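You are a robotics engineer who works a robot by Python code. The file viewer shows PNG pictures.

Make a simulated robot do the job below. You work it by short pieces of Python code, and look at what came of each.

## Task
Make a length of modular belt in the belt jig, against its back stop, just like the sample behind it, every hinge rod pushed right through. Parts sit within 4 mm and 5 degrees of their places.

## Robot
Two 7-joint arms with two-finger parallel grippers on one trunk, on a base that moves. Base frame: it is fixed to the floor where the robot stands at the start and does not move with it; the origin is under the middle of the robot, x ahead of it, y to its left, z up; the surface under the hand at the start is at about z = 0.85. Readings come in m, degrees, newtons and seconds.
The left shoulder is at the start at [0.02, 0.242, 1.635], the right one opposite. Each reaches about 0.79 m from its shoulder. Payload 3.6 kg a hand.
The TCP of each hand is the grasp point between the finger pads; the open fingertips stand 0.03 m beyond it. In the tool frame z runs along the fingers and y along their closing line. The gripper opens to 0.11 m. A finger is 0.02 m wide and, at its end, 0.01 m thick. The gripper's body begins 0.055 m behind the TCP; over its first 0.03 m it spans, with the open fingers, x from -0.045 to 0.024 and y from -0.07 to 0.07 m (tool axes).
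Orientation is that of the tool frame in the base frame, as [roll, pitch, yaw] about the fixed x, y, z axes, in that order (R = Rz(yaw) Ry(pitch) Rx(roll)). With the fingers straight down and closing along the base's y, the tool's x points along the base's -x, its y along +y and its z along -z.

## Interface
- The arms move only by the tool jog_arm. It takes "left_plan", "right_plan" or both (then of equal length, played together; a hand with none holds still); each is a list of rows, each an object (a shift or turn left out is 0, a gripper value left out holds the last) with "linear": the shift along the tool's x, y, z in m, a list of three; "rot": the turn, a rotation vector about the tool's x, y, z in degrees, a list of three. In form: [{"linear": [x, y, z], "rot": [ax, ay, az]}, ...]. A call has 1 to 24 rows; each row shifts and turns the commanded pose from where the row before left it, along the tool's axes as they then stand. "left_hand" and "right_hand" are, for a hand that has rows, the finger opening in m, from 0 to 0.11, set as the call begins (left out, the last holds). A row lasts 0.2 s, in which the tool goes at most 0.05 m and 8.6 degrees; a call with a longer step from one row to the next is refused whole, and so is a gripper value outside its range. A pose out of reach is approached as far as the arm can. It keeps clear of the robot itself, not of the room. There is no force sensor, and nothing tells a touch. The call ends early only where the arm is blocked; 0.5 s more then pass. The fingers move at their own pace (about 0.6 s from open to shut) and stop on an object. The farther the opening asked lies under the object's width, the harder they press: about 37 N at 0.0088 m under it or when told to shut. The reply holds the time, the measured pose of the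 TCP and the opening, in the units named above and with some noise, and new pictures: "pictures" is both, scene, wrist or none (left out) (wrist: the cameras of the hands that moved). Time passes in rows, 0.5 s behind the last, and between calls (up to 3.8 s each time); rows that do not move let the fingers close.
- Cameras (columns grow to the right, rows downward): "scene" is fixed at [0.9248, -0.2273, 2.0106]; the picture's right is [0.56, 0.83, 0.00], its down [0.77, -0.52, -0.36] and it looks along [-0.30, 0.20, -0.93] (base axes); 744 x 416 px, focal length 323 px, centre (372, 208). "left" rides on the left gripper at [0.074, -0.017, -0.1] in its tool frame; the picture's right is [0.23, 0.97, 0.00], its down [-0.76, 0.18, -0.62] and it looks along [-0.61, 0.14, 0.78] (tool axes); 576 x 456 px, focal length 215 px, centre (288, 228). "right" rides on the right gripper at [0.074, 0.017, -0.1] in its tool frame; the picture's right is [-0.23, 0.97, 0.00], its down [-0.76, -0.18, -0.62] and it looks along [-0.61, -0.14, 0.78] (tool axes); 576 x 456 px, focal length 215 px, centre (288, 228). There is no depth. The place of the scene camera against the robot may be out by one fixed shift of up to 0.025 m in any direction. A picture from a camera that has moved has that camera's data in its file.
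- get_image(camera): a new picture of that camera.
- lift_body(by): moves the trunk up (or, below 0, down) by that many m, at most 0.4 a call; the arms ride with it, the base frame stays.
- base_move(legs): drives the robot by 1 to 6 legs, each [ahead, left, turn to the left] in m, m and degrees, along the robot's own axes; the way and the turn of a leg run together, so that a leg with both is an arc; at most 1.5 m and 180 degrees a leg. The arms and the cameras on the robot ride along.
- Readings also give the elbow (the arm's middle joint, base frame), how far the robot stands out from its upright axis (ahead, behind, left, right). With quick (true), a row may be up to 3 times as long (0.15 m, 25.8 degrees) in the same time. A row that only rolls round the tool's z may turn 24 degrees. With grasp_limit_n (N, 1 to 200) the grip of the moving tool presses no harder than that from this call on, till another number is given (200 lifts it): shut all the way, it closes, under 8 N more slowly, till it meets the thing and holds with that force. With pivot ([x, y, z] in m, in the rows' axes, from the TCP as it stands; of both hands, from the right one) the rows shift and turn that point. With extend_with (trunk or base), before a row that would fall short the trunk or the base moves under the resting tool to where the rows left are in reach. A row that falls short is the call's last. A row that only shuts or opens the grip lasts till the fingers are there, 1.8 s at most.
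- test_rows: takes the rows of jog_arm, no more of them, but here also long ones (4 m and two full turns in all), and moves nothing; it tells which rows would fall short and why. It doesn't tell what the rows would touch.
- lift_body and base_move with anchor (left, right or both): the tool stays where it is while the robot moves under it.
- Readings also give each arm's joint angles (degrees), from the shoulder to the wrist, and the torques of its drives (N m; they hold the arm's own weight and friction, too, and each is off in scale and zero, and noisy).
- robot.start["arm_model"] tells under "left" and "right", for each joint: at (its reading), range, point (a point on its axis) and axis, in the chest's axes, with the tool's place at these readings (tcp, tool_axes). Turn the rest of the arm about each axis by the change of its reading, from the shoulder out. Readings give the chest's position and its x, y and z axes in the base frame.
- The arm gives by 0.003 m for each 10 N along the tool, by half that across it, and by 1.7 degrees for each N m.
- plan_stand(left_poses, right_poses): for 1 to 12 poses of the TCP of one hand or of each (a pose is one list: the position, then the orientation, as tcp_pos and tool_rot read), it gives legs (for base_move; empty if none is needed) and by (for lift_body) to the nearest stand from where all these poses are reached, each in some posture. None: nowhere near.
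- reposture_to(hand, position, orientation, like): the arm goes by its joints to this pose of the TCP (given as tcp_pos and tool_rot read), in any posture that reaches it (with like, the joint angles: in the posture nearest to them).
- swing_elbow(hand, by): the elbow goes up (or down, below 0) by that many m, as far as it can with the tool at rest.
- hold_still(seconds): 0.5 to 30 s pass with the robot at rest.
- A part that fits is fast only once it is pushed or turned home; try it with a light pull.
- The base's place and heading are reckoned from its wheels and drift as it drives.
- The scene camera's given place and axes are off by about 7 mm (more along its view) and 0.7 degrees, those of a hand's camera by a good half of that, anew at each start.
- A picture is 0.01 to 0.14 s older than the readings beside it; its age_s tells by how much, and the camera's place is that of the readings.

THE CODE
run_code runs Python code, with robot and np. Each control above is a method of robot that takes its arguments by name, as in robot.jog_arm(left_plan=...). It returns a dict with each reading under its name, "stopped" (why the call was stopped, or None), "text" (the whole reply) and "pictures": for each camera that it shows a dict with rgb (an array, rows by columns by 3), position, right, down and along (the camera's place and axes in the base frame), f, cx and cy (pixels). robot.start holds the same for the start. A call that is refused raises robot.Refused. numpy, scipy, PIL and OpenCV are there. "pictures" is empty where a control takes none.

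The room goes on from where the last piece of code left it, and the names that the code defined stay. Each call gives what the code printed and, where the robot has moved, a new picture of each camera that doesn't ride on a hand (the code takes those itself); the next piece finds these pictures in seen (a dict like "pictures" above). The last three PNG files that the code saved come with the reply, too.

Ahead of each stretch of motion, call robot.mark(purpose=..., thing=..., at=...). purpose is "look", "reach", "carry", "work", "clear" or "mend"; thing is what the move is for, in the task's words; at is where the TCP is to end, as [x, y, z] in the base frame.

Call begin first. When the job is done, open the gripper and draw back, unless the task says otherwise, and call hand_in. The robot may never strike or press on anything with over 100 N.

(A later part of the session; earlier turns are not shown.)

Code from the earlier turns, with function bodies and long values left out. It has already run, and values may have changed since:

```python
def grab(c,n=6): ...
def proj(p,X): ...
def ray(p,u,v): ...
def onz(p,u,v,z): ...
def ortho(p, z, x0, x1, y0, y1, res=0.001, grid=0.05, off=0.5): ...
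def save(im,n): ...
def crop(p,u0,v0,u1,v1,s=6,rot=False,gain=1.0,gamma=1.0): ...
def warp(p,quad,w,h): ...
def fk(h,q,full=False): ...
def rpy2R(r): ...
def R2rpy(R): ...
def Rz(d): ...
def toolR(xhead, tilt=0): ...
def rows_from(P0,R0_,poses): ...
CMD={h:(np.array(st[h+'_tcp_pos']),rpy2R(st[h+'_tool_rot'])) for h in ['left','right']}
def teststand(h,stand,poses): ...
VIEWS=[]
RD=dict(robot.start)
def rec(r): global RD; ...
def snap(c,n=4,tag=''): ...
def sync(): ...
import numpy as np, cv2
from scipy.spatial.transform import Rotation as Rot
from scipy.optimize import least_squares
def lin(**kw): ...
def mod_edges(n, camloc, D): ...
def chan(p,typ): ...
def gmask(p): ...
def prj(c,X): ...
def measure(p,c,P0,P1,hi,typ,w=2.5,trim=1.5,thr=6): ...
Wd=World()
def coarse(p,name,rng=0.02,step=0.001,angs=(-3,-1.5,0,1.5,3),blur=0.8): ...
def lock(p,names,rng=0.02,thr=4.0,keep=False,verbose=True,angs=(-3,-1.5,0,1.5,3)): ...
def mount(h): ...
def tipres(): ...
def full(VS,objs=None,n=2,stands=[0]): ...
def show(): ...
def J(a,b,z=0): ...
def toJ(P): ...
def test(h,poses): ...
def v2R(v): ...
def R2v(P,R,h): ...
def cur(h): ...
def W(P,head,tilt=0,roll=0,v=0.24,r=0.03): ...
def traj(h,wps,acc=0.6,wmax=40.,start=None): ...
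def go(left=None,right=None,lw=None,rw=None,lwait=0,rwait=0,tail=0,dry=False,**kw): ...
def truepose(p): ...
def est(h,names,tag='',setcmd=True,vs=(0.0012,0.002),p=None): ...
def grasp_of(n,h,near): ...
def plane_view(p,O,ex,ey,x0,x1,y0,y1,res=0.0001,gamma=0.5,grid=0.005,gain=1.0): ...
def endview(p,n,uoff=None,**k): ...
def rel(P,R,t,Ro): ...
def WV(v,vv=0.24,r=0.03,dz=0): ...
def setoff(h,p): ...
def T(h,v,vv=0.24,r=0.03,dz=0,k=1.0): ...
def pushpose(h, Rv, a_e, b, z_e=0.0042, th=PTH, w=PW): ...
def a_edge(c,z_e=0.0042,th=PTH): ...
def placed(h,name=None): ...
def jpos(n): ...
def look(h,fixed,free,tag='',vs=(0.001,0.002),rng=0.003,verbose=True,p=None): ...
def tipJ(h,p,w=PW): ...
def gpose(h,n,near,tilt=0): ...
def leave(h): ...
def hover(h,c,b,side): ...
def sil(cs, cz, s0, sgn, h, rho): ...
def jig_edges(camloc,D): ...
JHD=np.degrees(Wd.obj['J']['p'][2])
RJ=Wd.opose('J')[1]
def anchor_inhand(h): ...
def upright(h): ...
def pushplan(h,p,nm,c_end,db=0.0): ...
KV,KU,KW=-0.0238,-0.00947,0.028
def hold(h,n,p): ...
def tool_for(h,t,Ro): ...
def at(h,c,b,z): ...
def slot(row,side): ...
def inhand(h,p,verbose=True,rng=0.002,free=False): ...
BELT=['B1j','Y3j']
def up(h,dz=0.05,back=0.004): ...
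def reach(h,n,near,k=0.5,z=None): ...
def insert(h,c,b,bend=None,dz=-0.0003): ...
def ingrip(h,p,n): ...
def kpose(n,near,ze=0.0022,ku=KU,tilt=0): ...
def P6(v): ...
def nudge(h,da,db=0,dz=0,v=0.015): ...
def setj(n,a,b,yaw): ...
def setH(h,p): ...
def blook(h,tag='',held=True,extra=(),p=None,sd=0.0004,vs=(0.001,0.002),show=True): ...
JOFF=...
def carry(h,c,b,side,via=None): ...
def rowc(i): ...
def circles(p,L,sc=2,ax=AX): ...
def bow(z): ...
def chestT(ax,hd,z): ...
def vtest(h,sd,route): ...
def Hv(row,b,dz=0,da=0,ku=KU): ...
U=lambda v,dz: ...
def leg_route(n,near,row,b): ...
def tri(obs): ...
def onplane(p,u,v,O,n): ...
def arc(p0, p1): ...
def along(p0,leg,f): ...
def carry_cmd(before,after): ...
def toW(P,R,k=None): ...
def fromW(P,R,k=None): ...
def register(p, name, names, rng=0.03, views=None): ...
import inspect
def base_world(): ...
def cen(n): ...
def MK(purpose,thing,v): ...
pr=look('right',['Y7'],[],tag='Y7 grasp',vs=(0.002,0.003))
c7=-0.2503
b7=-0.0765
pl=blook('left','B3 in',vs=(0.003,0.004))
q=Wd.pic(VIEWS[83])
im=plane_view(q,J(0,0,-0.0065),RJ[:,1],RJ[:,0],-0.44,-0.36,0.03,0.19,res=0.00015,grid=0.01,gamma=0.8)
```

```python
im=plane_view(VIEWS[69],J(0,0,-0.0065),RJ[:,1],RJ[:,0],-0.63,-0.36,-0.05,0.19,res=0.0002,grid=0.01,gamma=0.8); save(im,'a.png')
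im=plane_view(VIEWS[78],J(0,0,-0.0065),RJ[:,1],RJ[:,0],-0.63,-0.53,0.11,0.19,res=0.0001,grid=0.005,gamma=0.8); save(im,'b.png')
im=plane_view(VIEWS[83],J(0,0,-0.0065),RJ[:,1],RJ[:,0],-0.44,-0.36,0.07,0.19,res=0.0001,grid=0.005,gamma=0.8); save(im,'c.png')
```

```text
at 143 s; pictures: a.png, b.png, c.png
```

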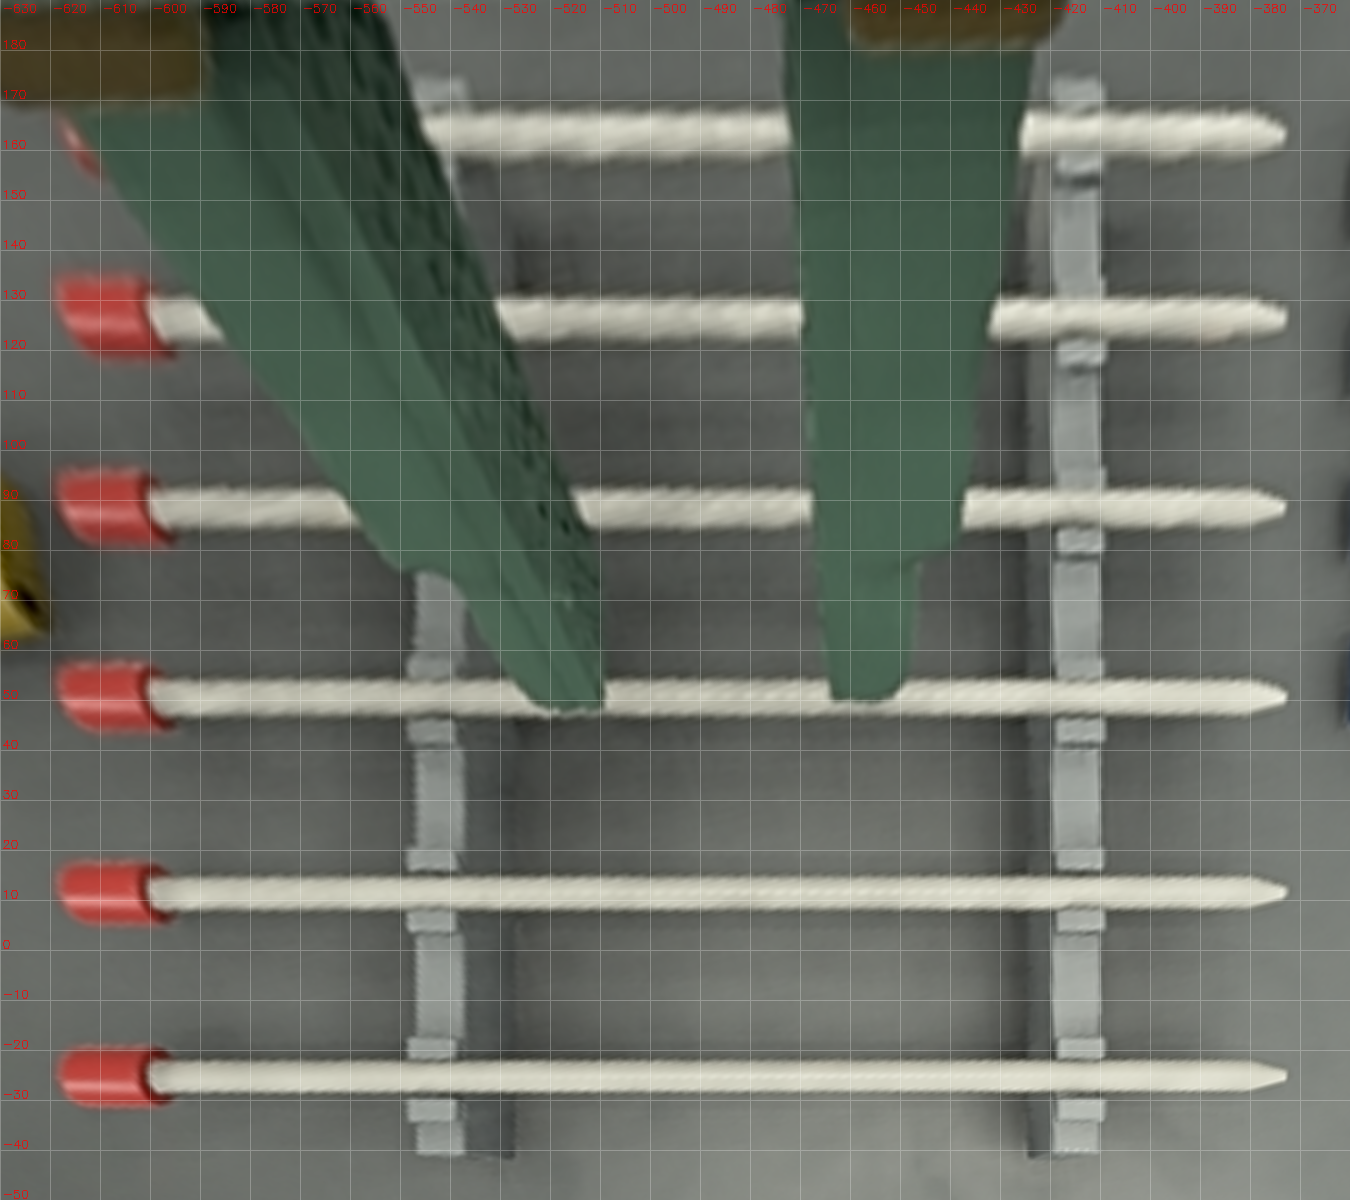

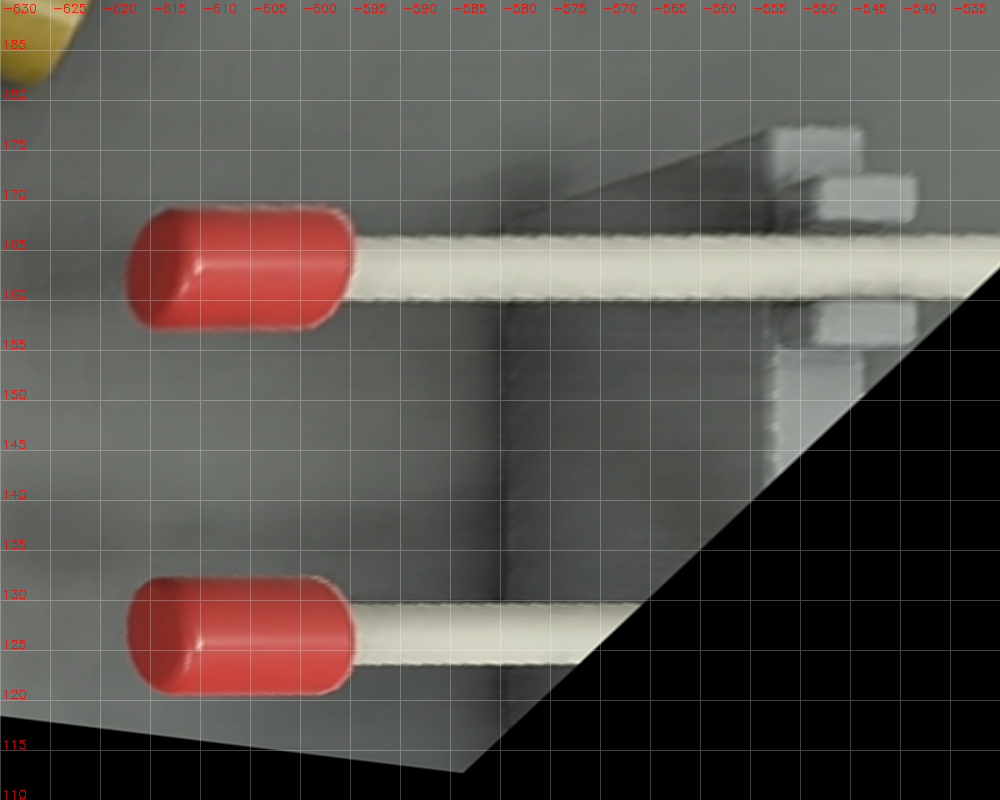

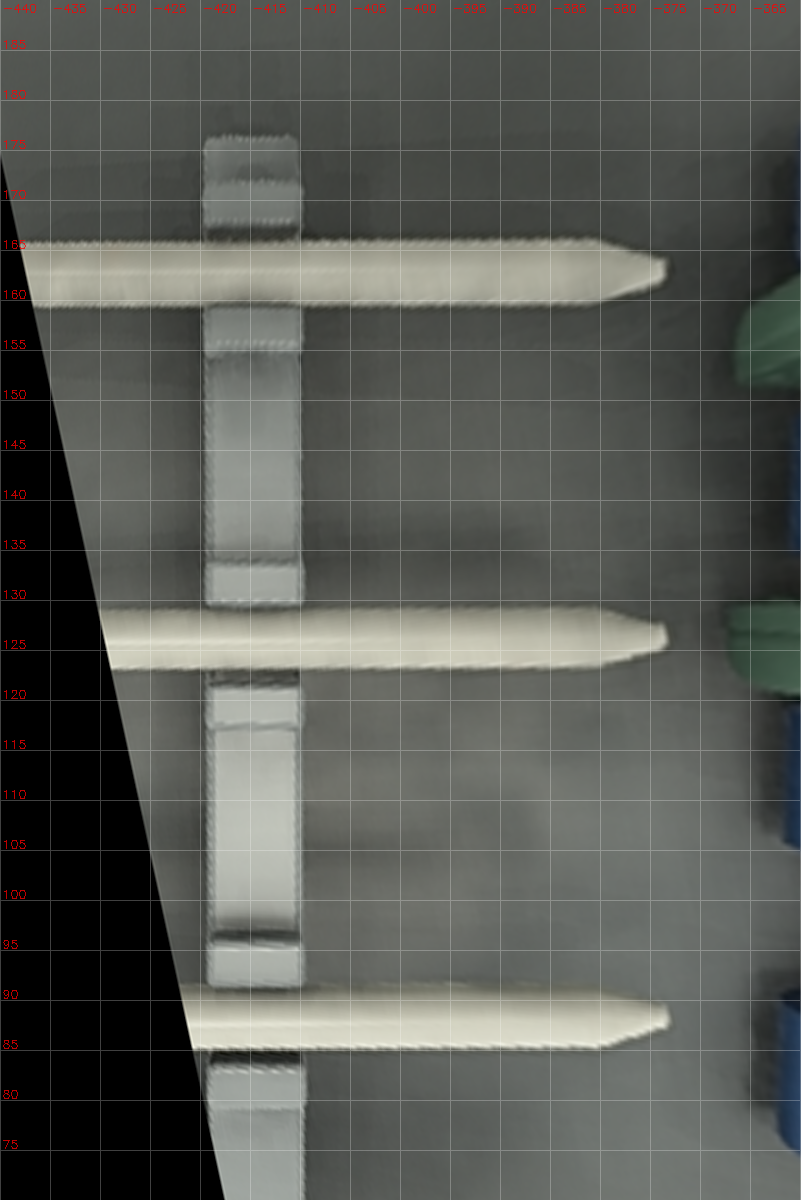

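```python
TILT=33; ZG=0.010; LG=0.138
def rp(a,b,z,tilt=TILT,hd=None):
    hd=JHD+270 if hd is None else hd
    return np.array([*(J(a,b,z)-toolR(hd,tilt)[:,2]*ZG),hd,tilt,0])
print(np.round(RJ.T@v2R(rp(0,0,0)),3))
def rodroute(k,tilt=TILT):
    ar=-0.0255+0.0378*k; ah=rowc(k)-0.0189+0.001
    return [rp(ar,-0.511,0.035,tilt),rp(ar,-0.511,-0.0065,tilt),rp(ar,-0.50,0.03,tilt),rp(ah,-0.385,0.0065,tilt),rp(ah,-0.255,0.0065,tilt),rp(ah,-0.385,0.0065,tilt),rp(ah,-0.255,0.0065,tilt)]
start=Hv(6,-0.19,0.06)
for sd in [(-0.508,-0.439,55.4,1.275),(-0.508,-0.439,40,1.275),(-0.508,-0.439,25,1.275),(-0.508,-0.439,10,1.275),(-0.508,-0.439,25,1.35)]:
    print(sd)
    for ks in ((0,1,2),(3,4,5)):
        route=sum([rodroute(k) for k in ks],[])
        try: print('   ',ks,vtest('right',sd,[U(cur('right'),0.08)]+route)[:230])
        except Exception as e: print('   ',ks,'ERR',str(e)[:200])
```

```text
[[-0.    -1.     0.   ]
 [-0.839  0.     0.545]
 [-0.545  0.    -0.839]]
(-0.508, -0.439, 55.4, 1.275)
    (0, 1, 2) every row is in reach
    (3, 4, 5) right hand would fall short: row 12, 14, 19, 20, 21, 22 (row 12: joint 4 at its end (1 is at the shoulder); short by 0.031 m and 0.0 degrees; another posture of the arm reaches the last pose; with extend_with the robot looks for a
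(-0.508, -0.439, 40, 1.275)
    (0, 1, 2) every row is in reach
    (3, 4, 5) every row is in reach
(-0.508, -0.439, 25, 1.275)
    (0, 1, 2) right hand would fall short: row 1, 2, 20, 22 (row 1: the arm is stretched; short by 0.107 m and 8.0 degrees; the last pose is in reach with the trunk moved by 0.15 m; with extend_with the robot looks for a place from which the ro
    (3, 4, 5) right hand would fall short: row 1, 2, 6, 8, 9, 13, 15, 16 (row 1: the arm is stretched; short by 0.107 m and 8.0 degrees; another posture of the arm reaches the last pose; with extend_with the robot looks for a place from which t
(-0.508, -0.439, 10, 1.275)
    (0, 1, 2) right hand would fall short: row 1, 2, 6, 7, 8, 9, 13, 14, 15, 16, 20, 21, 22 (row 1: the arm is stretched; short by 0.205 m and 16.0 degrees; the last pose is in reach with the trunk moved by -0.2 m; with extend_with the robot lo
    (3, 4, 5) ERR row 22 goes too far
(-0.508, -0.439, 25, 1.35)
    (0, 1, 2) right hand would fall short: row 1, 2, 13, 15, 20, 22 (row 1: the arm is stretched; short by 0.158 m and 12.0 degrees; the last pose is in reach with the trunk moved by 0.1 m; with extend_with the robot looks for a place from whic
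    (3, 4, 5) right hand would fall short: row 1, 2, 6, 7, 8, 9, 13, 15, 16, 17 (row 1: the arm is stretched; short by 0.158 m and 12.0 degrees; another posture of the arm reaches the last pose; with extend_with the robot looks for a place from
at 143 s; pictures: scene
```

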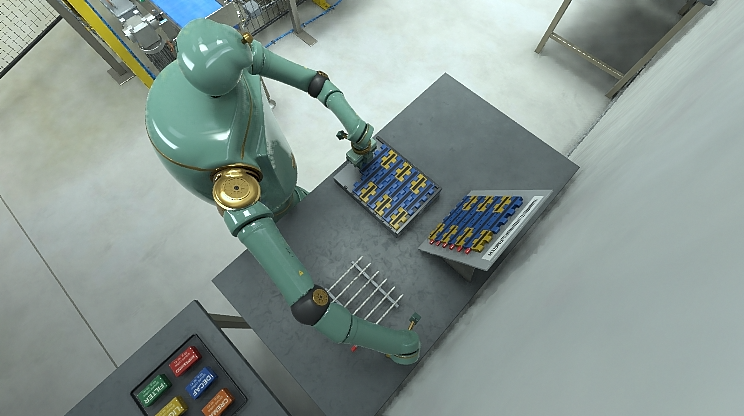

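```python
for cz in (1.31,1.34,1.37,1.40):
    sd=(-0.508,-0.439,55.4,cz); print(sd)
    for ks in ((0,1,2),(3,4,5)):
        route=sum([rodroute(k) for k in ks],[])
        try: print('   ',ks,vtest('right',sd,route)[:200])
        except Exception as e: print('   ',ks,'ERR',str(e)[:200])
```

```text
(-0.508, -0.439, 55.4, 1.31)
    (0, 1, 2) every row is in reach
    (3, 4, 5) every row is in reach
(-0.508, -0.439, 55.4, 1.34)
    (0, 1, 2) every row is in reach
    (3, 4, 5) every row is in reach
(-0.508, -0.439, 55.4, 1.37)
    (0, 1, 2) every row is in reach
    (3, 4, 5) every row is in reach
(-0.508, -0.439, 55.4, 1.4)
    (0, 1, 2) every row is in reach
    (3, 4, 5) every row is in reach
at 143 s; pictures: scene
```

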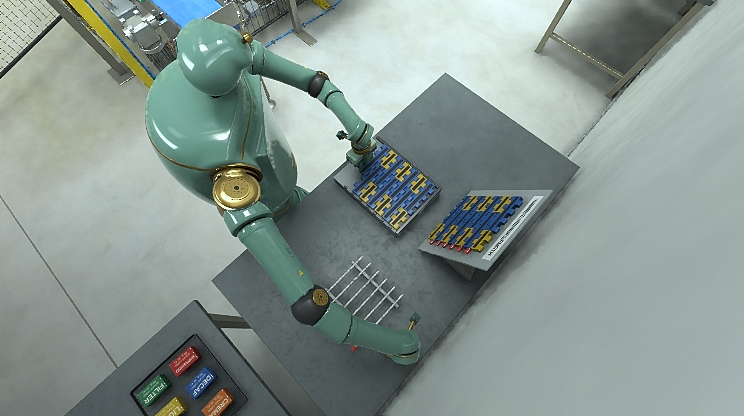

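```python
park=np.array([*J(-0.30,0.03,0.065),JHD+145,26,0])
wl=up('left')+[WV(park,0.2)]
c=cur('right'); v=c.copy(); v[2]=Wd.Z['P']+0.066
mid=np.array([*J(0.0,-0.36,0.07),JHD+178,0,0])
wr=[WV(v,0.18,0.035),WV(mid,0.24)]
print(go(left=wl,right=wr,lw=KW,rw=0.008,lwait=1,rwait=1,dry=True))
```

```text
left (12 rows): every row is in reach; right (12 rows): every row is in reach
at 143 s; pictures: scene
```

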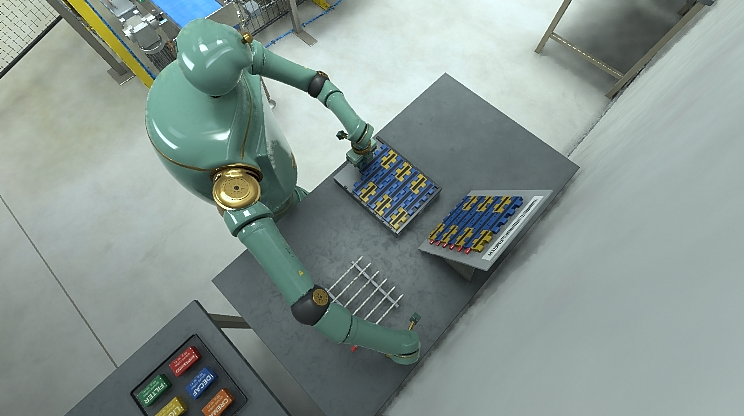

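```python
c7=-0.2507; b7=-0.1903
MK('carry','yellow module',at('right',c7,b7,0))
go(left=wl,right=wr,lw=KW,rw=0.008,lwait=1,rwait=1)
JOFF['right']=np.array([0.004,-0.0055,-0.0005,0.1,-0.45,0.05])
wr=[WV(at('right',c7-0.036,b7-0.003,0.041)-JOFF['right'],0.24,0.012),WV(at('right',c7-0.02,b7-0.003,0.02)-JOFF['right'],0.05)]
t_=go(right=wr+insert('right',c7,b7),dry=True); print(t_)
if 'short' not in t_:
    go(right=wr)
    pr=blook('right','Y7 hover jig',vs=(0.002,0.003))
    save(Wd.draw(pr,['J']+BELT+['H'],box=(0,0,576,400),sc=2.5),'a.png')
pl=snap('left',4,'park'); save(Wd.draw(pl,['J'],box=(0,0,576,456),sc=2),'b.png')
```

```text
t=146.3 left rows=12 err mm [ 4.7 -2.3 -3.5] deg [-0.41 -0.05 -0.47] w 0.0283 q [45.3, 18.0, -37.4, 84.6, 96.2, -112.9, -14.6] chest z 1.2745
t=146.3 right rows=12 err mm [ 3.7 -3.4 -0.8] deg [-0.14  0.18  0.11] w 0.0171 q [93.9, 77.8, -113.4, 119.1, 101.3, -81.9, 124.2] chest z 1.2745
right (16 rows): every row is in reach
t=149.1 right rows=11 err mm [ 2.3 -3.6 -1.2] deg [-0.09  0.19  0.21] w 0.0171 q [121.2, -10.1, -145.9, 117.0, 102.1, -30.0, 172.7] chest z 1.2744
view 93 n 136 res 0.27 vn [ 3.2 -0.4 -0.8] [0.04 0.01 0.06] off [ 5.77 -4.83 -1.3   0.26 -0.36 -0.04]
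  B6j [-175.3, -74.9, -0.2]; Y6j [-212.2, -38.9, 0.0]; B7j [-212.5, -152.3, 0.0]; B3j [-250.0, -76.8, -0.1]
in hand Y7 18 score 6.7 [-23.6   9.5  26.9] moved [ 0.6 -0.   0. ] [ 0.1  -0.06 -0.18] res 0.32
  module in jig frame [-269.4 -193.    19.3] [-0.01 -0.15  0.35]
at 149 s; pictures: scene, a.png, b.png
```

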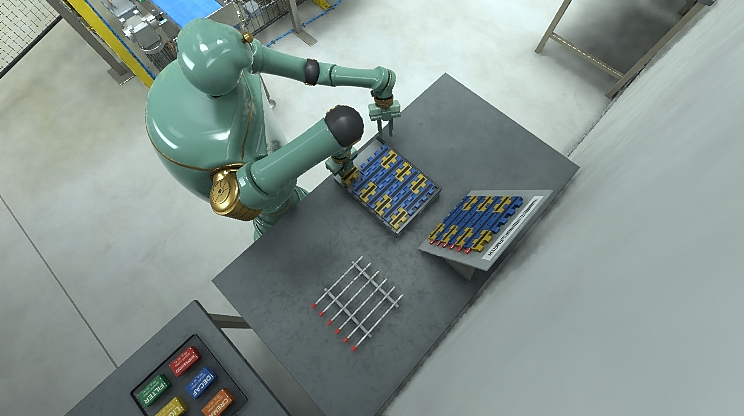

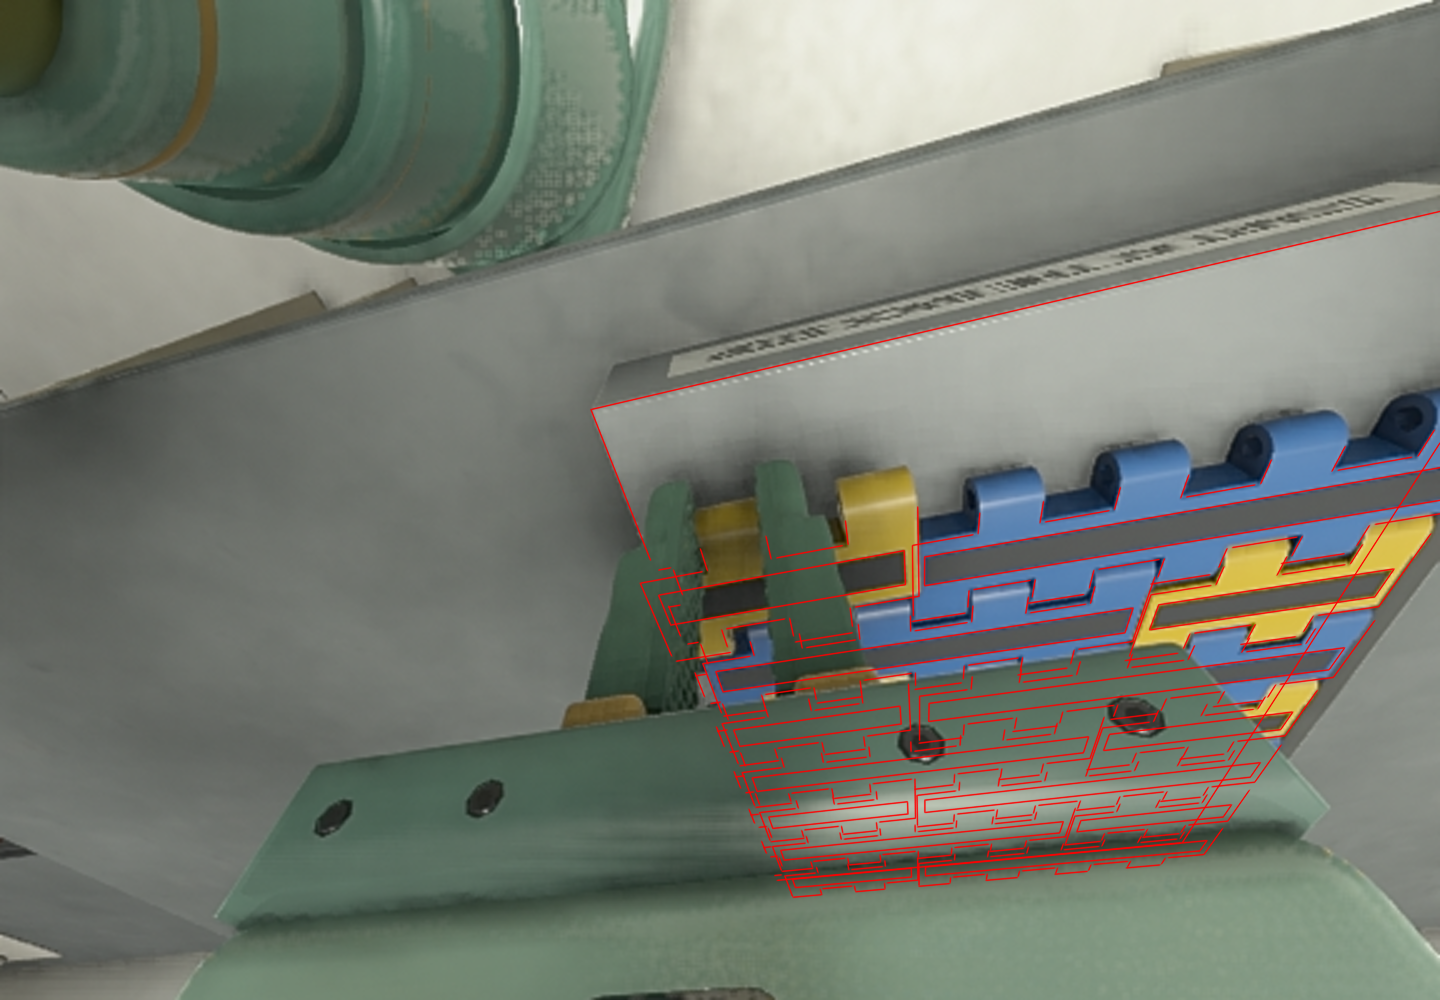

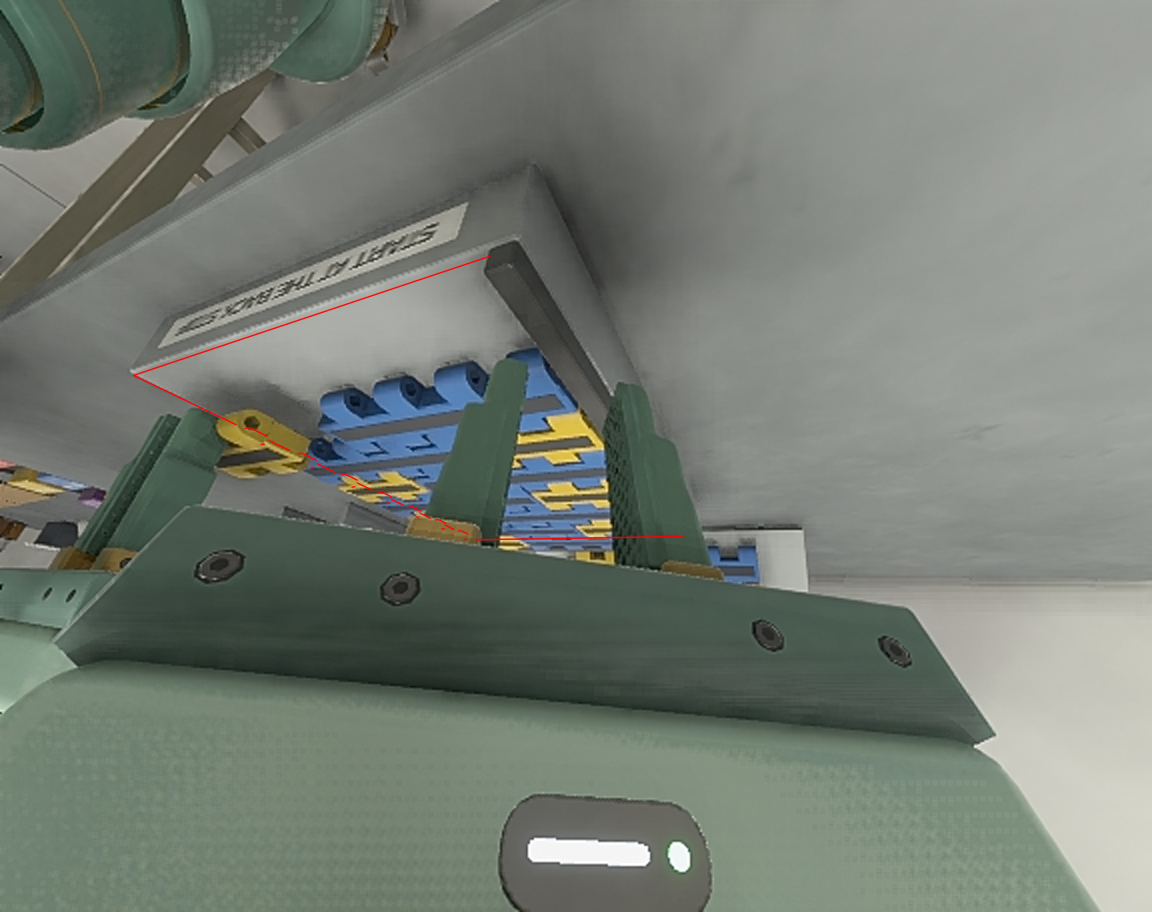

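```python
c7=-0.2503; b7=-0.1905
print(go(right=insert('right',c7,b7),dry=True))
go(right=[T('right',at('right',c7-0.0175,b7-0.001,0.009),0.035)])
pr=blook('right','Y7 pre',vs=(0.002,0.003))
```

```text
right (6 rows): every row is in reach
t=150.2 right rows=2 err mm [ 2.9 -4.3 -0.2] deg [-0.38  0.49 -0.15] w 0.0171 q [119.4, -10.4, -146.8, 115.5, 102.0, -29.4, 172.2] chest z 1.2744
view 95 n 129 res 0.28 vn [ 2.2  0.6 -0.6] [-0.   -0.05  0.11] off [ 5.36 -5.32 -1.13  0.14 -0.56  0.33]
  B6j [-175.1, -75.2, -0.2]; Y6j [-212.1, -38.8, 0.0]; B7j [-212.5, -152.3, -0.0]; B3j [-249.9, -76.8, -0.1]
in hand Y7 21 score 6.7 [-23.7   9.6  26.9] moved [-0.1  0.1 -0. ] [ 0.07  0.03 -0.13] res 0.32
  module in jig frame [-268.3 -192.     9. ] [-0.44  0.22  0.02]
at 150 s; pictures: scene
```

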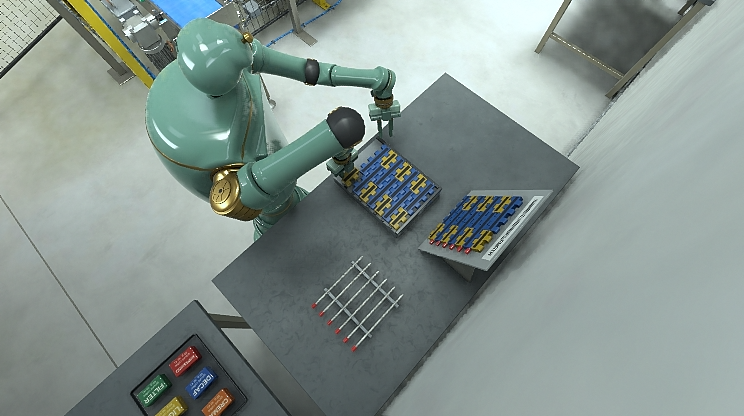

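```python
b7=-0.1903
go(right=insert('right',c7,b7)[1:])
pr=blook('right','Y7 in',vs=(0.002,0.003))
save(Wd.draw(pr,['J']+BELT+['H'],box=(200,120,576,320),sc=4),'a.png')
```

```text
t=151.7 right rows=5 err mm [ 0.9 -5.3 -0.5] deg [-0.57  0.26  0.07] w 0.0171 q [116.0, -5.9, -146.7, 114.5, 98.5, -33.1, 172.7] chest z 1.2745
view 96 n 135 res 0.27 vn [ 2.5 -0.8 -0.9] [0.04 0.04 0.08] off [ 4.36 -5.54 -0.72  0.16 -0.43  0.45]
  B6j [-175.1, -75.6, -0.2]; Y6j [-212.2, -38.9, -0.0]; B7j [-212.7, -152.2, 0.0]; B3j [-250.1, -76.5, 0.0]
in hand Y7 20 score 6.6 [-23.8   9.5  26.9] moved [-0.1 -0.   0. ] [ 0.05 -0.04 -0.1 ] res 0.32
  module in jig frame [-251.2 -190.4    0.1] [-0.16 -0.17  0.12]
at 152 s; pictures: scene, a.png
```

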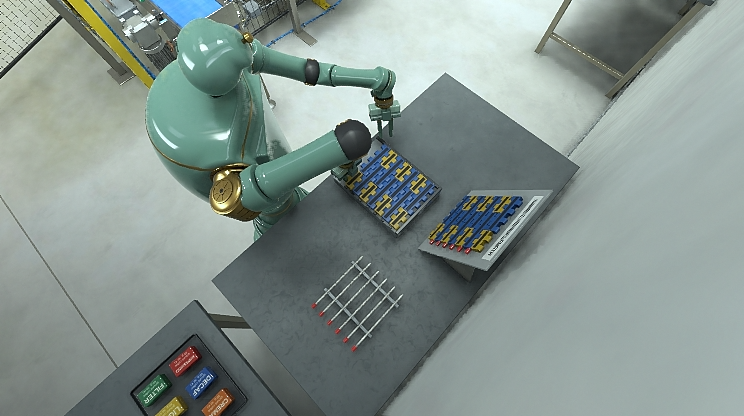

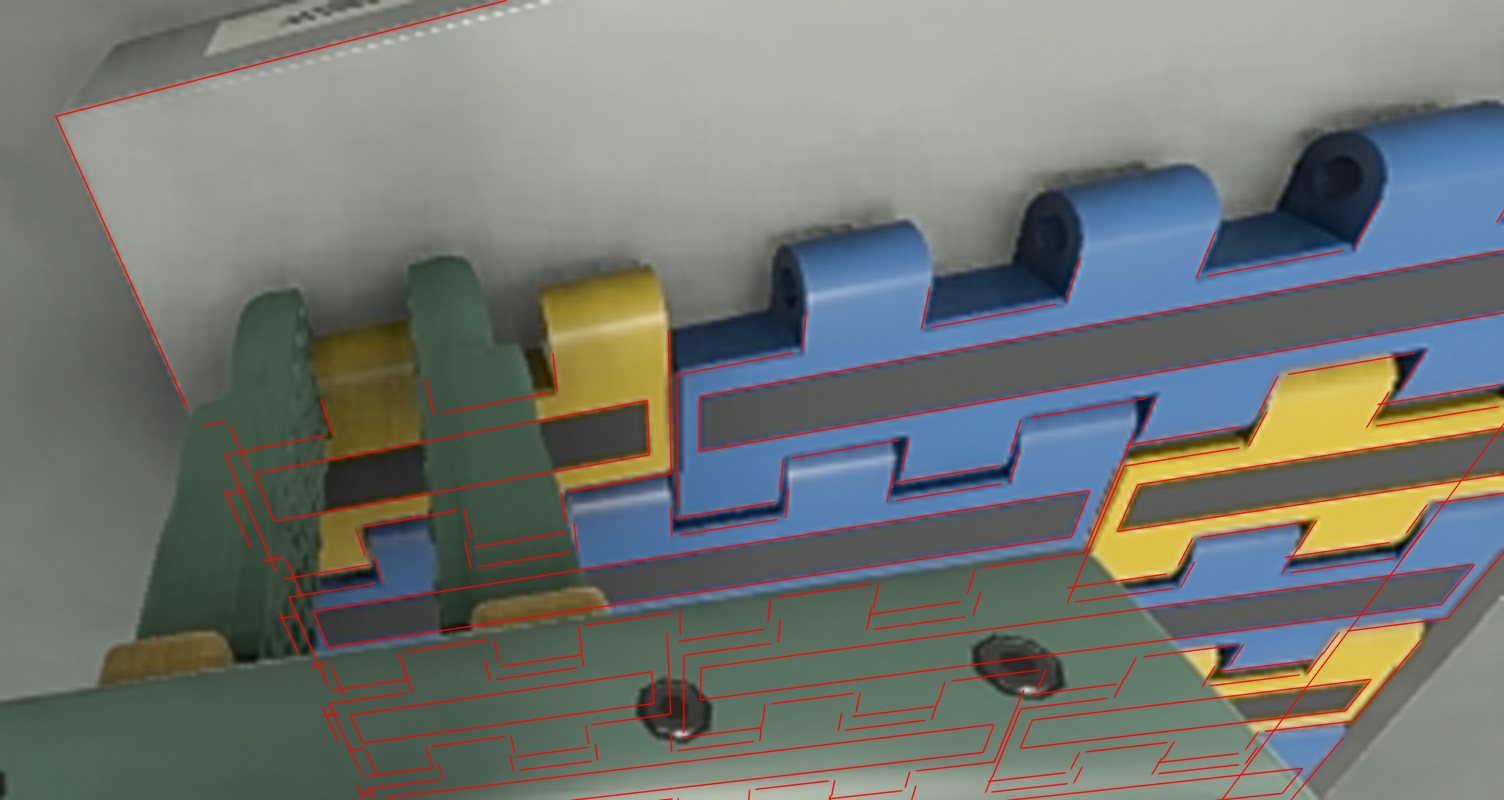

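```python
go(right=nudge('right',0.0008,0,-0.0001))
pr=blook('right','Y7 home',vs=(0.002,0.003))
BELT.append(placed('right')); print(jpos(BELT[-1]))
c=cur('right'); v=c.copy(); v[2]+=0.016; v[:3]-=0.001*RJ[:,0]
MK('clear','yellow module',U(v,0.06))
go(right=[WV(v,0.08)],rw=KW,rwait=1)
z0={h:np.array(RD[h+'_tcp_pos']) for h in CMD}
r=rec(robot.lift_body(by=0.06)); print(r['text'])
for h in CMD:
    print(h,np.round(np.array(RD[h+'_tcp_pos'])-z0[h],4))
    CMD[h]=(CMD[h][0]+[0,0,0.06],CMD[h][1])
    print(np.round(np.array(RD[h+'_tcp_pos'])-fromW(*CMD[h])[0],4))
pr=blook('right','belt top',held=False,vs=(0.003,0.004))
save(Wd.draw(pr,['J']+BELT,box=(100,60,576,340),sc=3),'a.png')
```

```text
t=152.1 right rows=1 err mm [ 0.7 -5.7  0. ] deg [-0.57  0.26  0.07] w 0.0171 q [116.0, -5.8, -146.7, 114.4, 98.5, -33.1, 172.4] chest z 1.2746
view 97 n 134 res 0.27 vn [ 2.8 -0.8 -0.3] [ 0.04 -0.    0.1 ] off [ 4.16 -5.63 -0.75  0.16 -0.4   0.51]
  B6j [-175.0, -75.8, -0.1]; Y6j [-212.3, -38.8, -0.0]; B7j [-212.7, -152.3, 0.0]; B3j [-250.1, -76.5, 0.0]
in hand Y7 19 score 6.7 [-23.8   9.5  26.9] moved [-0.  0.  0.] [ 0.03 -0.02 -0.07] res 0.29
  module in jig frame [-250.6 -190.5    0. ] [-0.27 -0.21  0.19]
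[-250.59975272 -190.45250282    0.18625028]
t=154.0 right rows=3 err mm [ 4.6 -3.7 -1.1] deg [-0.22  0.03 -0.03] w 0.0283 q [118.5, -5.1, -145.7, 116.1, 100.4, -33.9, 171.8] chest z 1.2746
time: 155.3
left_tcp_pos: [0.3252, 0.2214, 1.0134]
left_tool_rot: [-179.5, 25.9, 160.4]
left_width: 0.0283
left_joint angles: [53.9, 25.1, -55.4, 81.4, 101.8, -96.6, -18.7]
left_joint torques: [12.06, -0.09, 4.56, 3.44, 0.52, 0.31, -0.09]
left_elbow: [0.0034, 0.0957, 1.1643]
right_tcp_pos: [0.4057, 0.0137, 0.997]
right_tool_rot: [179.7, 0.2, -164.9]
right_width: 0.0283
right_joint angles: [115.4, -3.3, -144.7, 113.9, 103.1, -36.2, 168.2]
right_joint torques: [13.91, 2.66, 3.57, -0.72, 0.09, -0.22, 0.01]
right_elbow: [0.5478, -0.0368, 1.4337]
trunk travel left (down, up): [-0.448, 0.315]
robot x, y, heading: [0.2474, -0.282, 71.0]
stands out: [0.558, 0.308, 0.431, 0.302]
chest position: [0.2531, -0.2653, 1.3344]
chest axes: [[0.3288, 0.9432, -0.0483], [-0.9443, 0.3292, -0.0001], [0.0158, 0.0456, 0.9988]]
left [-0.0015 -0.0022  0.0585]
[ 0.0031 -0.0042 -0.0051]
right [-0.0022  0.0009  0.0609]
[ 0.0025 -0.0026 -0.0002]
view 98 n 210 res 0.26 vn [ 1.4 -1.1  0. ] [ 0.05  0.17 -0.03] off [ 4.95 -4.78 -0.94  0.05 -0.21  0.22]
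  Y2j [-137.7, -39.5, 0.0]; B5j [-137.9, -153.2, -0.1]; B6j [-175.1, -75.8, -0.1]; Y5j [-175.7, -191.3, 0.7]; Y6j [-212.4, -38.6, -0.0]; B7j [-212.9, -152.1, -0.0]; B3j [-250.3, -76.1, -0.1]; Y7j [-250.6, -190.4, 0.3]
at 155 s; pictures: scene, a.png
```

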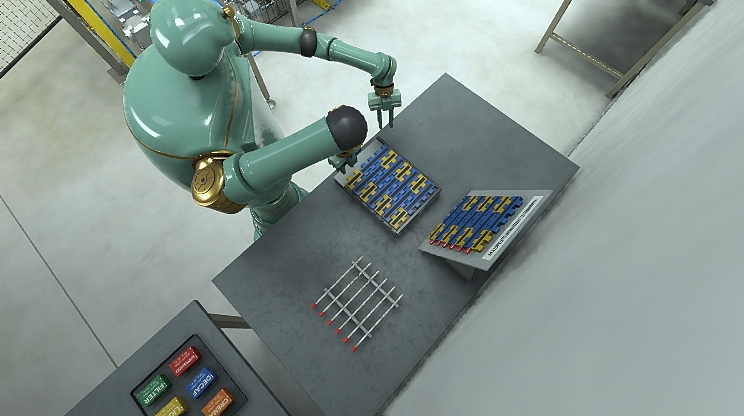

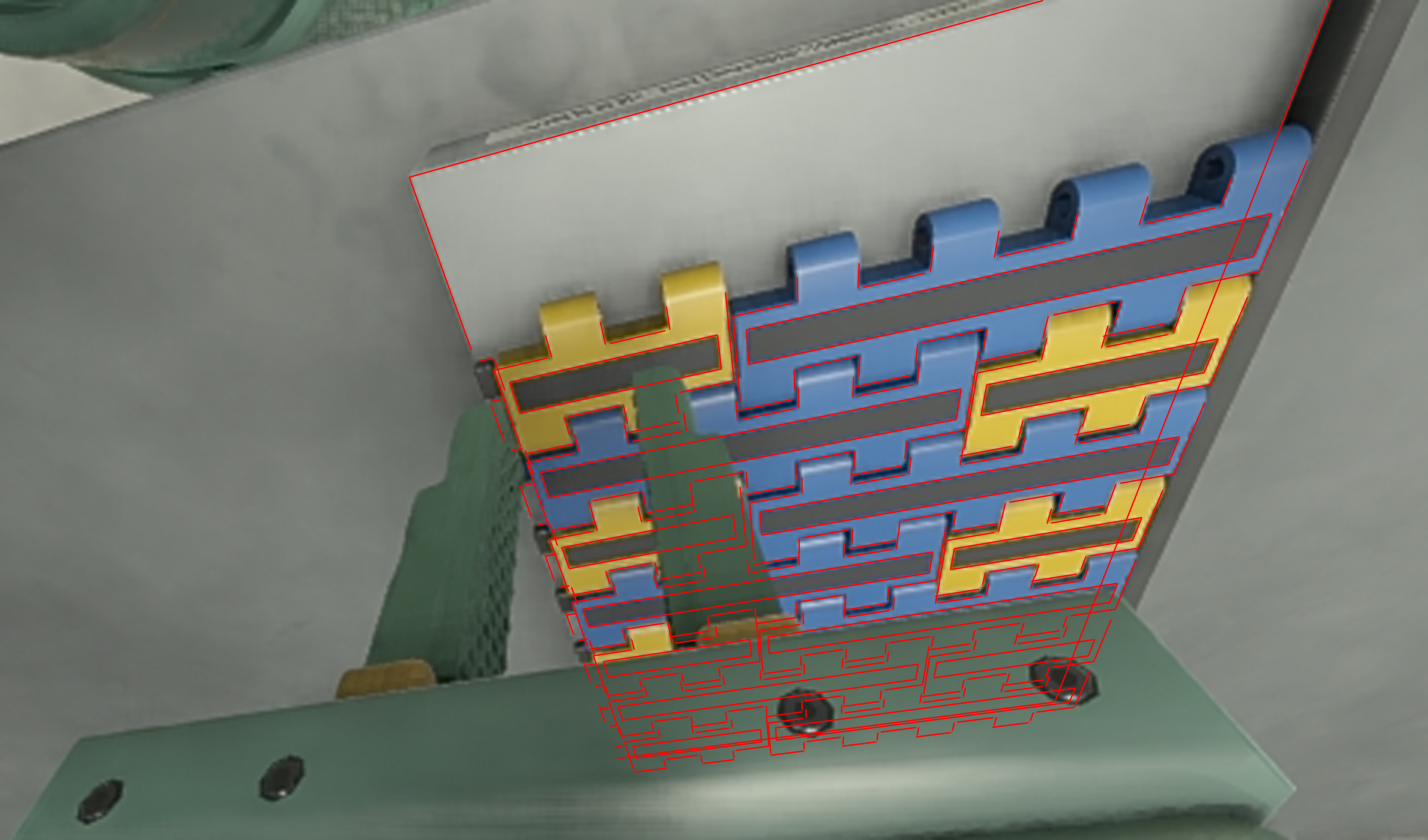

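```python
from scipy.ndimage import map_coordinates, gaussian_filter1d
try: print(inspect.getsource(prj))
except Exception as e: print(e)
print(Wd.campose(VIEWS[69]))
```

```text
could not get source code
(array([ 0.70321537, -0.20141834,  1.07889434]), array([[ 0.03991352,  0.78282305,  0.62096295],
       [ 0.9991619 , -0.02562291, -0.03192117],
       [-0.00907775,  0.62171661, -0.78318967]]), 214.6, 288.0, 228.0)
at 155 s; pictures: none, as the robot has not moved
```

```python
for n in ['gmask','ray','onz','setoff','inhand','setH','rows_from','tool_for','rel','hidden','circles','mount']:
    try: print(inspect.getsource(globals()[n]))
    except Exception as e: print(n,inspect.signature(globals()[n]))
print([m for m in dir(Wd) if not m.startswith('__')])
print({k:(type(v),np.shape(v) if not isinstance(v,dict) else list(v)[:5]) for k,v in vars(Wd).items() if k not in('meas',) and not isinstance(v,(list,set))})
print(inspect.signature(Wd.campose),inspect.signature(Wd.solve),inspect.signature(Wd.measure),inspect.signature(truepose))
```

```text
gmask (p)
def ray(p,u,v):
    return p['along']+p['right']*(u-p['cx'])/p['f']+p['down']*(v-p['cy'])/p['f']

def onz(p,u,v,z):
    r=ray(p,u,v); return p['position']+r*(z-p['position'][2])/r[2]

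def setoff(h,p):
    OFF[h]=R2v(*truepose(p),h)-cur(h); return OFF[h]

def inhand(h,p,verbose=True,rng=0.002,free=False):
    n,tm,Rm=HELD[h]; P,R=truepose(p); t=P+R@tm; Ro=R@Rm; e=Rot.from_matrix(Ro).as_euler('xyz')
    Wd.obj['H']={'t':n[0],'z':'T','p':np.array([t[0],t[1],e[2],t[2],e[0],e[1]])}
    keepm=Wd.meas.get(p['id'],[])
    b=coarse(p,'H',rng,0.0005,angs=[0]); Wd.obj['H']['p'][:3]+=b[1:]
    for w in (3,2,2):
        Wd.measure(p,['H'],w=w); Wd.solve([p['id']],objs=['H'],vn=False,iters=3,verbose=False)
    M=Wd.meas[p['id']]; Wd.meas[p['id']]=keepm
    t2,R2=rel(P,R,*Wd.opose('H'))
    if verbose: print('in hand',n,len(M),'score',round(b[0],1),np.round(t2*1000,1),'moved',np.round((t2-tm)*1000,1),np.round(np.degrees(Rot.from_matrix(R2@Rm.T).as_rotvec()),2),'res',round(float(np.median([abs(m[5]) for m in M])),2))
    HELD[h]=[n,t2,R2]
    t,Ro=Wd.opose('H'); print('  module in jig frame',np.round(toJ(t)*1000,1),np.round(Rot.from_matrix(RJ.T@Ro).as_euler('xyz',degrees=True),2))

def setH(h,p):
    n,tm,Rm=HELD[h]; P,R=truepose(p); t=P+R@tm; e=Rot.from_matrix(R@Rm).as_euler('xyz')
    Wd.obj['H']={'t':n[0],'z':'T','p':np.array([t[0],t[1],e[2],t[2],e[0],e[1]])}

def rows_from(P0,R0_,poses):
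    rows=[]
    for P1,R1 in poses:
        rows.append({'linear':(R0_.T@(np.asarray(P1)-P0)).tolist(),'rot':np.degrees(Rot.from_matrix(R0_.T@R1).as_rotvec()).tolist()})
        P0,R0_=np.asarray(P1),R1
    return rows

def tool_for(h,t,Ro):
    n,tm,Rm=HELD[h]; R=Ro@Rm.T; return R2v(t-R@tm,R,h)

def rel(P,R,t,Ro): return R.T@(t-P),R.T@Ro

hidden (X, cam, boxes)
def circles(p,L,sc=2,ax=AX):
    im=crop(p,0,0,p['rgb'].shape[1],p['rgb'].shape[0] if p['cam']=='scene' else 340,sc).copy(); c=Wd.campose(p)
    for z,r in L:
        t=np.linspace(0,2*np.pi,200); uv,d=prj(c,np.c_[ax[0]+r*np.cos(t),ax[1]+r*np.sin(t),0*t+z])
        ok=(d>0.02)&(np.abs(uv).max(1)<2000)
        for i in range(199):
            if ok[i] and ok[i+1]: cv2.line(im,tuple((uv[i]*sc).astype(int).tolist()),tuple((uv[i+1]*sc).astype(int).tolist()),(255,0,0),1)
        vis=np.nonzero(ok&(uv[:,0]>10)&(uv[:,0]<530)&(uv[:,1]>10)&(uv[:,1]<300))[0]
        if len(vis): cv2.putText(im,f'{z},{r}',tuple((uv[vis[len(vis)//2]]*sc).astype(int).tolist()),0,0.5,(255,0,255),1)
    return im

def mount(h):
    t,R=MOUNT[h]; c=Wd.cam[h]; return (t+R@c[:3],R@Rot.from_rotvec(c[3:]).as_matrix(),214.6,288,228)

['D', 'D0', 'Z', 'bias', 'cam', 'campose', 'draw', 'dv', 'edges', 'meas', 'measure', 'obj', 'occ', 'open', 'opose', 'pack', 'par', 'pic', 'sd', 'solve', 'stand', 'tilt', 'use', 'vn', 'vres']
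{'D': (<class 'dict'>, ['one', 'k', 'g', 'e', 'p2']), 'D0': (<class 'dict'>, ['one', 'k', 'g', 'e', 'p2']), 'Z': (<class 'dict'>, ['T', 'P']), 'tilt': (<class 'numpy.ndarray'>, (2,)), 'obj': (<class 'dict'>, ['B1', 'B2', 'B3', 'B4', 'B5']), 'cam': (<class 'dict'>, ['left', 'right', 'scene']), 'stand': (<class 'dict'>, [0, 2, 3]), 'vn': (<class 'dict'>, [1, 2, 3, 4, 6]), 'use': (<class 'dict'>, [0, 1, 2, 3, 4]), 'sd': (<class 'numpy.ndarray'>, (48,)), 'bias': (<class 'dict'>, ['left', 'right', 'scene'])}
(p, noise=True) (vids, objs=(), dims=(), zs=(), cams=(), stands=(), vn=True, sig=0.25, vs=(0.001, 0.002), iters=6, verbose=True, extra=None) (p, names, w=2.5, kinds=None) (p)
at 155 s; pictures: none, as the robot has not moved
```

```python
def camJ(p):
    t,R,f,cx,cy=Wd.campose(p); return (toJ(t),RJ.T@R,f,cx,cy)
def pj(c,X):
    t,R,f,cx,cy=c; Y=(np.asarray(X)-t)@R; return np.stack([cx+f*Y[...,0]/Y[...,2],cy+f*Y[...,1]/Y[...,2]],-1),Y[...,2]
def rays(c,uv):
    t,R,f,cx,cy=c; uv=np.asarray(uv,float); d=np.stack([(uv[...,0]-cx)/f,(uv[...,1]-cy)/f,np.ones(uv.shape[:-1])],-1)@R.T
    return d/np.linalg.norm(d,axis=-1,keepdims=True)
def samp(img,uv): return map_coordinates(img,[uv[...,1]-0.5,uv[...,0]-0.5],order=1,mode='nearest')
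def linimg(p):
    if 'lum' not in p:
        x=p['rgb'].astype(float); p['lum']=x[...,0]; p['grn']=(x[...,1]-x[...,0])/(x[...,1]+10)
    return p['lum'],p['grn']
def rodedges(p,c,A,d,r,ss,w=3,minc=28):
    lum,grn=linimg(p); out=[]; H_,W_=lum.shape
    for s in ss:
        X=A+s*d; n=np.cross(d,X-c[0]); n/=np.linalg.norm(n)
        u0,z=pj(c,X)
        if z<0.02: continue
        u1,_=pj(c,X+0.001*d); tg=(u1-u0)/np.linalg.norm(u1-u0); got=[]
        for side in (-1,1):
            e,_=pj(c,X+side*r*n); nn=np.array([-tg[1],tg[0]]); nn*=np.sign(nn@(e-u0)); hw=nn@(e-u0)
            if not(6<e[0]<W_-6 and 4<e[1]<H_-6): break
            ks=np.arange(-min(w+1.5,hw*1.2),w+1.6,0.25); G=e+ks[:,None,None]*nn+np.arange(-1.5,1.6,1)[None,:,None]*tg
            pf=samp(lum,G).mean(1); g=-gaussian_filter1d(pf,2,order=1,mode='nearest'); i=int(np.argmax(g))
            if i<2 or i>len(g)-3: break
            lo=max(0,i-7); hi=min(len(g)-1,i+7)
            if pf[lo:i].max()-pf[i:hi+1].min()<minc or pf[lo:i].max()<105: break
            if samp(grn,G[lo:hi+1]).mean(1).max()>0.13: break
            k=ks[i]+0.25*0.5*(g[i-1]-g[i+1])/(g[i-1]-2*g[i]+g[i+1])
            got.append((s,side,e+k*nn,z))
        if len(got)==2: out+=got
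    return out
def rodres(c,A,d,r,E):
    uv=np.array([e[2] for e in E]); side=np.array([e[1] for e in E]); z=np.array([e[3] for e in E])
    D=rays(c,uv); m=np.cross(d,D); m/=np.linalg.norm(m,axis=1,keepdims=True)
    return (((c[0]-A)*m).sum(1)-side*r)*c[2]/z
RV=[69,71,72,77,78,82,83,88,89]
SS=[s for s in np.arange(-0.592,-0.383,0.003) if abs(s+0.4145)>0.012 and abs(s+0.5445)>0.012]
RP=np.array([[-0.0255+0.0378*k,0] for k in range(6)]); RZ=np.array([-0.0065,0.0,0.003])
def rline(k,RP=None,RZ=None):
    RP=globals()['RP'] if RP is None else RP; RZ=globals()['RZ'] if RZ is None else RZ
    d=np.array([RP[k,1],1,RZ[1]]); A=np.array([RP[k,0],-0.511,RZ[0]])+0.511*d; return A,d/np.linalg.norm(d)
for it in range(2):
    EE={(v,k):rodedges(VIEWS[v],camJ(VIEWS[v]),*rline(k),RZ[2],SS,w=3-it) for v in RV for k in range(6)}
    EE={k:v for k,v in EE.items() if len(v)>=8}; CJ={v:camJ(VIEWS[v]) for v in RV}
    def F(x):
        rp_=x[:12].reshape(6,2); rz=x[12:15]; res=[]
        for (v,k),E in EE.items():
            c=CJ[v]; dv=x[15+6*RV.index(v):21+6*RV.index(v)]; c=(c[0]+dv[:3],Rot.from_rotvec(dv[3:]).as_matrix()@c[1],*c[2:])
            res.append(rodres(c,*rline(k,rp_,rz),rz[2],E)/0.3)
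        dv=x[15:].reshape(-1,6); res.append((dv/[0.0005,0.0005,0.0005,0.002,0.002,0.002]).ravel())
        return np.concatenate(res)
    s=least_squares(F,np.r_[RP.ravel(),RZ,np.zeros(6*len(RV))],loss='soft_l1',x_scale=1e-3)
    RP=s.x[:12].reshape(6,2); RZ=s.x[12:15]
print({k:len(v) for k,v in EE.items()}); print('res',np.median(np.abs(s.fun))*0.3)
print(np.round(RP[:,0]*1000,2),np.round(np.degrees(RP[:,1]),2),np.round(RZ[0]*1000,2),np.degrees(RZ[1]),RZ[2]*1000)
print(np.round(s.x[15:].reshape(-1,6)*[1000,1000,1000,57.3,57.3,57.3],2))
```

```text
{(69, 0): 54, (82, 4): 12}
res 0.033632394146863705
[  31.47 1473.87  216.34  -40.35  127.92   36.48] [  2.31 -11.26  14.85 -11.58  -0.16  -9.49] 30.54 -4.826488315287528 2.230705626190779
[[-0.   -0.01 -0.15 -0.01  0.01 -0.  ]
 [ 0.    0.    0.    0.    0.   -0.  ]
 [ 0.   -0.    0.   -0.    0.   -0.  ]
 [-0.    0.   -0.   -0.    0.    0.  ]
 [-0.    0.    0.    0.   -0.   -0.  ]
 [-0.    0.01  0.15  0.    0.   -0.  ]
 [ 0.    0.    0.    0.    0.    0.  ]
 [ 0.    0.    0.    0.    0.    0.  ]
 [ 0.    0.    0.    0.    0.    0.  ]]
at 155 s; pictures: none, as the robot has not moved
```

```python
RP=np.array([[-0.0255+0.0378*k,0] for k in range(6)]); RZ=np.array([-0.0065,0.0,0.003])
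EE={(v,k):rodedges(VIEWS[v],camJ(VIEWS[v]),*rline(k),RZ[2],SS,w=3) for v in RV for k in range(6)}
for (v,k),E in EE.items():
    if len(E)>3:
        r_=rodres(camJ(VIEWS[v]),*rline(k),RZ[2],E); print(v,k,len(E),np.round(np.median(r_[0::2]),2),np.round(np.median(r_[1::2]),2),np.round(np.std(r_),2))
```

```text
69 0 108 -0.37 -0.49 0.12
69 1 108 1.0 0.83 0.1
69 2 86 -0.32 -0.47 0.11
69 3 68 -0.29 -0.51 0.2
69 4 56 -0.21 -0.74 0.3
69 5 52 0.43 -0.13 0.34
71 2 24 -2.04 -1.95 0.19
71 3 24 -1.58 -1.6 0.15
71 4 24 -1.25 -1.58 0.24
71 5 26 -0.02 -1.4 0.68
72 2 14 -0.61 -0.33 0.2
72 3 18 -0.72 -0.84 0.15
72 4 20 -0.88 -1.08 0.38
72 5 24 0.02 -1.8 0.92
77 4 24 -1.42 -1.33 0.07
77 5 40 0.66 0.87 0.2
78 4 12 -2.75 -2.62 0.08
78 5 24 0.53 0.67 0.14
82 2 12 1.58 -1.33 1.48
82 3 14 0.63 -1.41 1.04
82 4 20 -1.18 -1.45 0.21
82 5 24 1.15 1.35 0.29
83 2 12 2.86 -1.44 2.16
83 3 10 1.3 -1.64 1.44
83 4 14 -1.16 -1.43 0.13
83 5 20 1.63 1.83 0.58
88 3 30 2.22 -1.14 1.67
88 4 64 1.64 -1.79 1.86
88 5 86 2.16 -0.1 1.23
89 3 24 2.28 -1.5 1.88
89 4 32 1.99 -1.61 1.9
89 5 82 2.42 -0.91 1.77
at 155 s; pictures: none, as the robot has not moved
```

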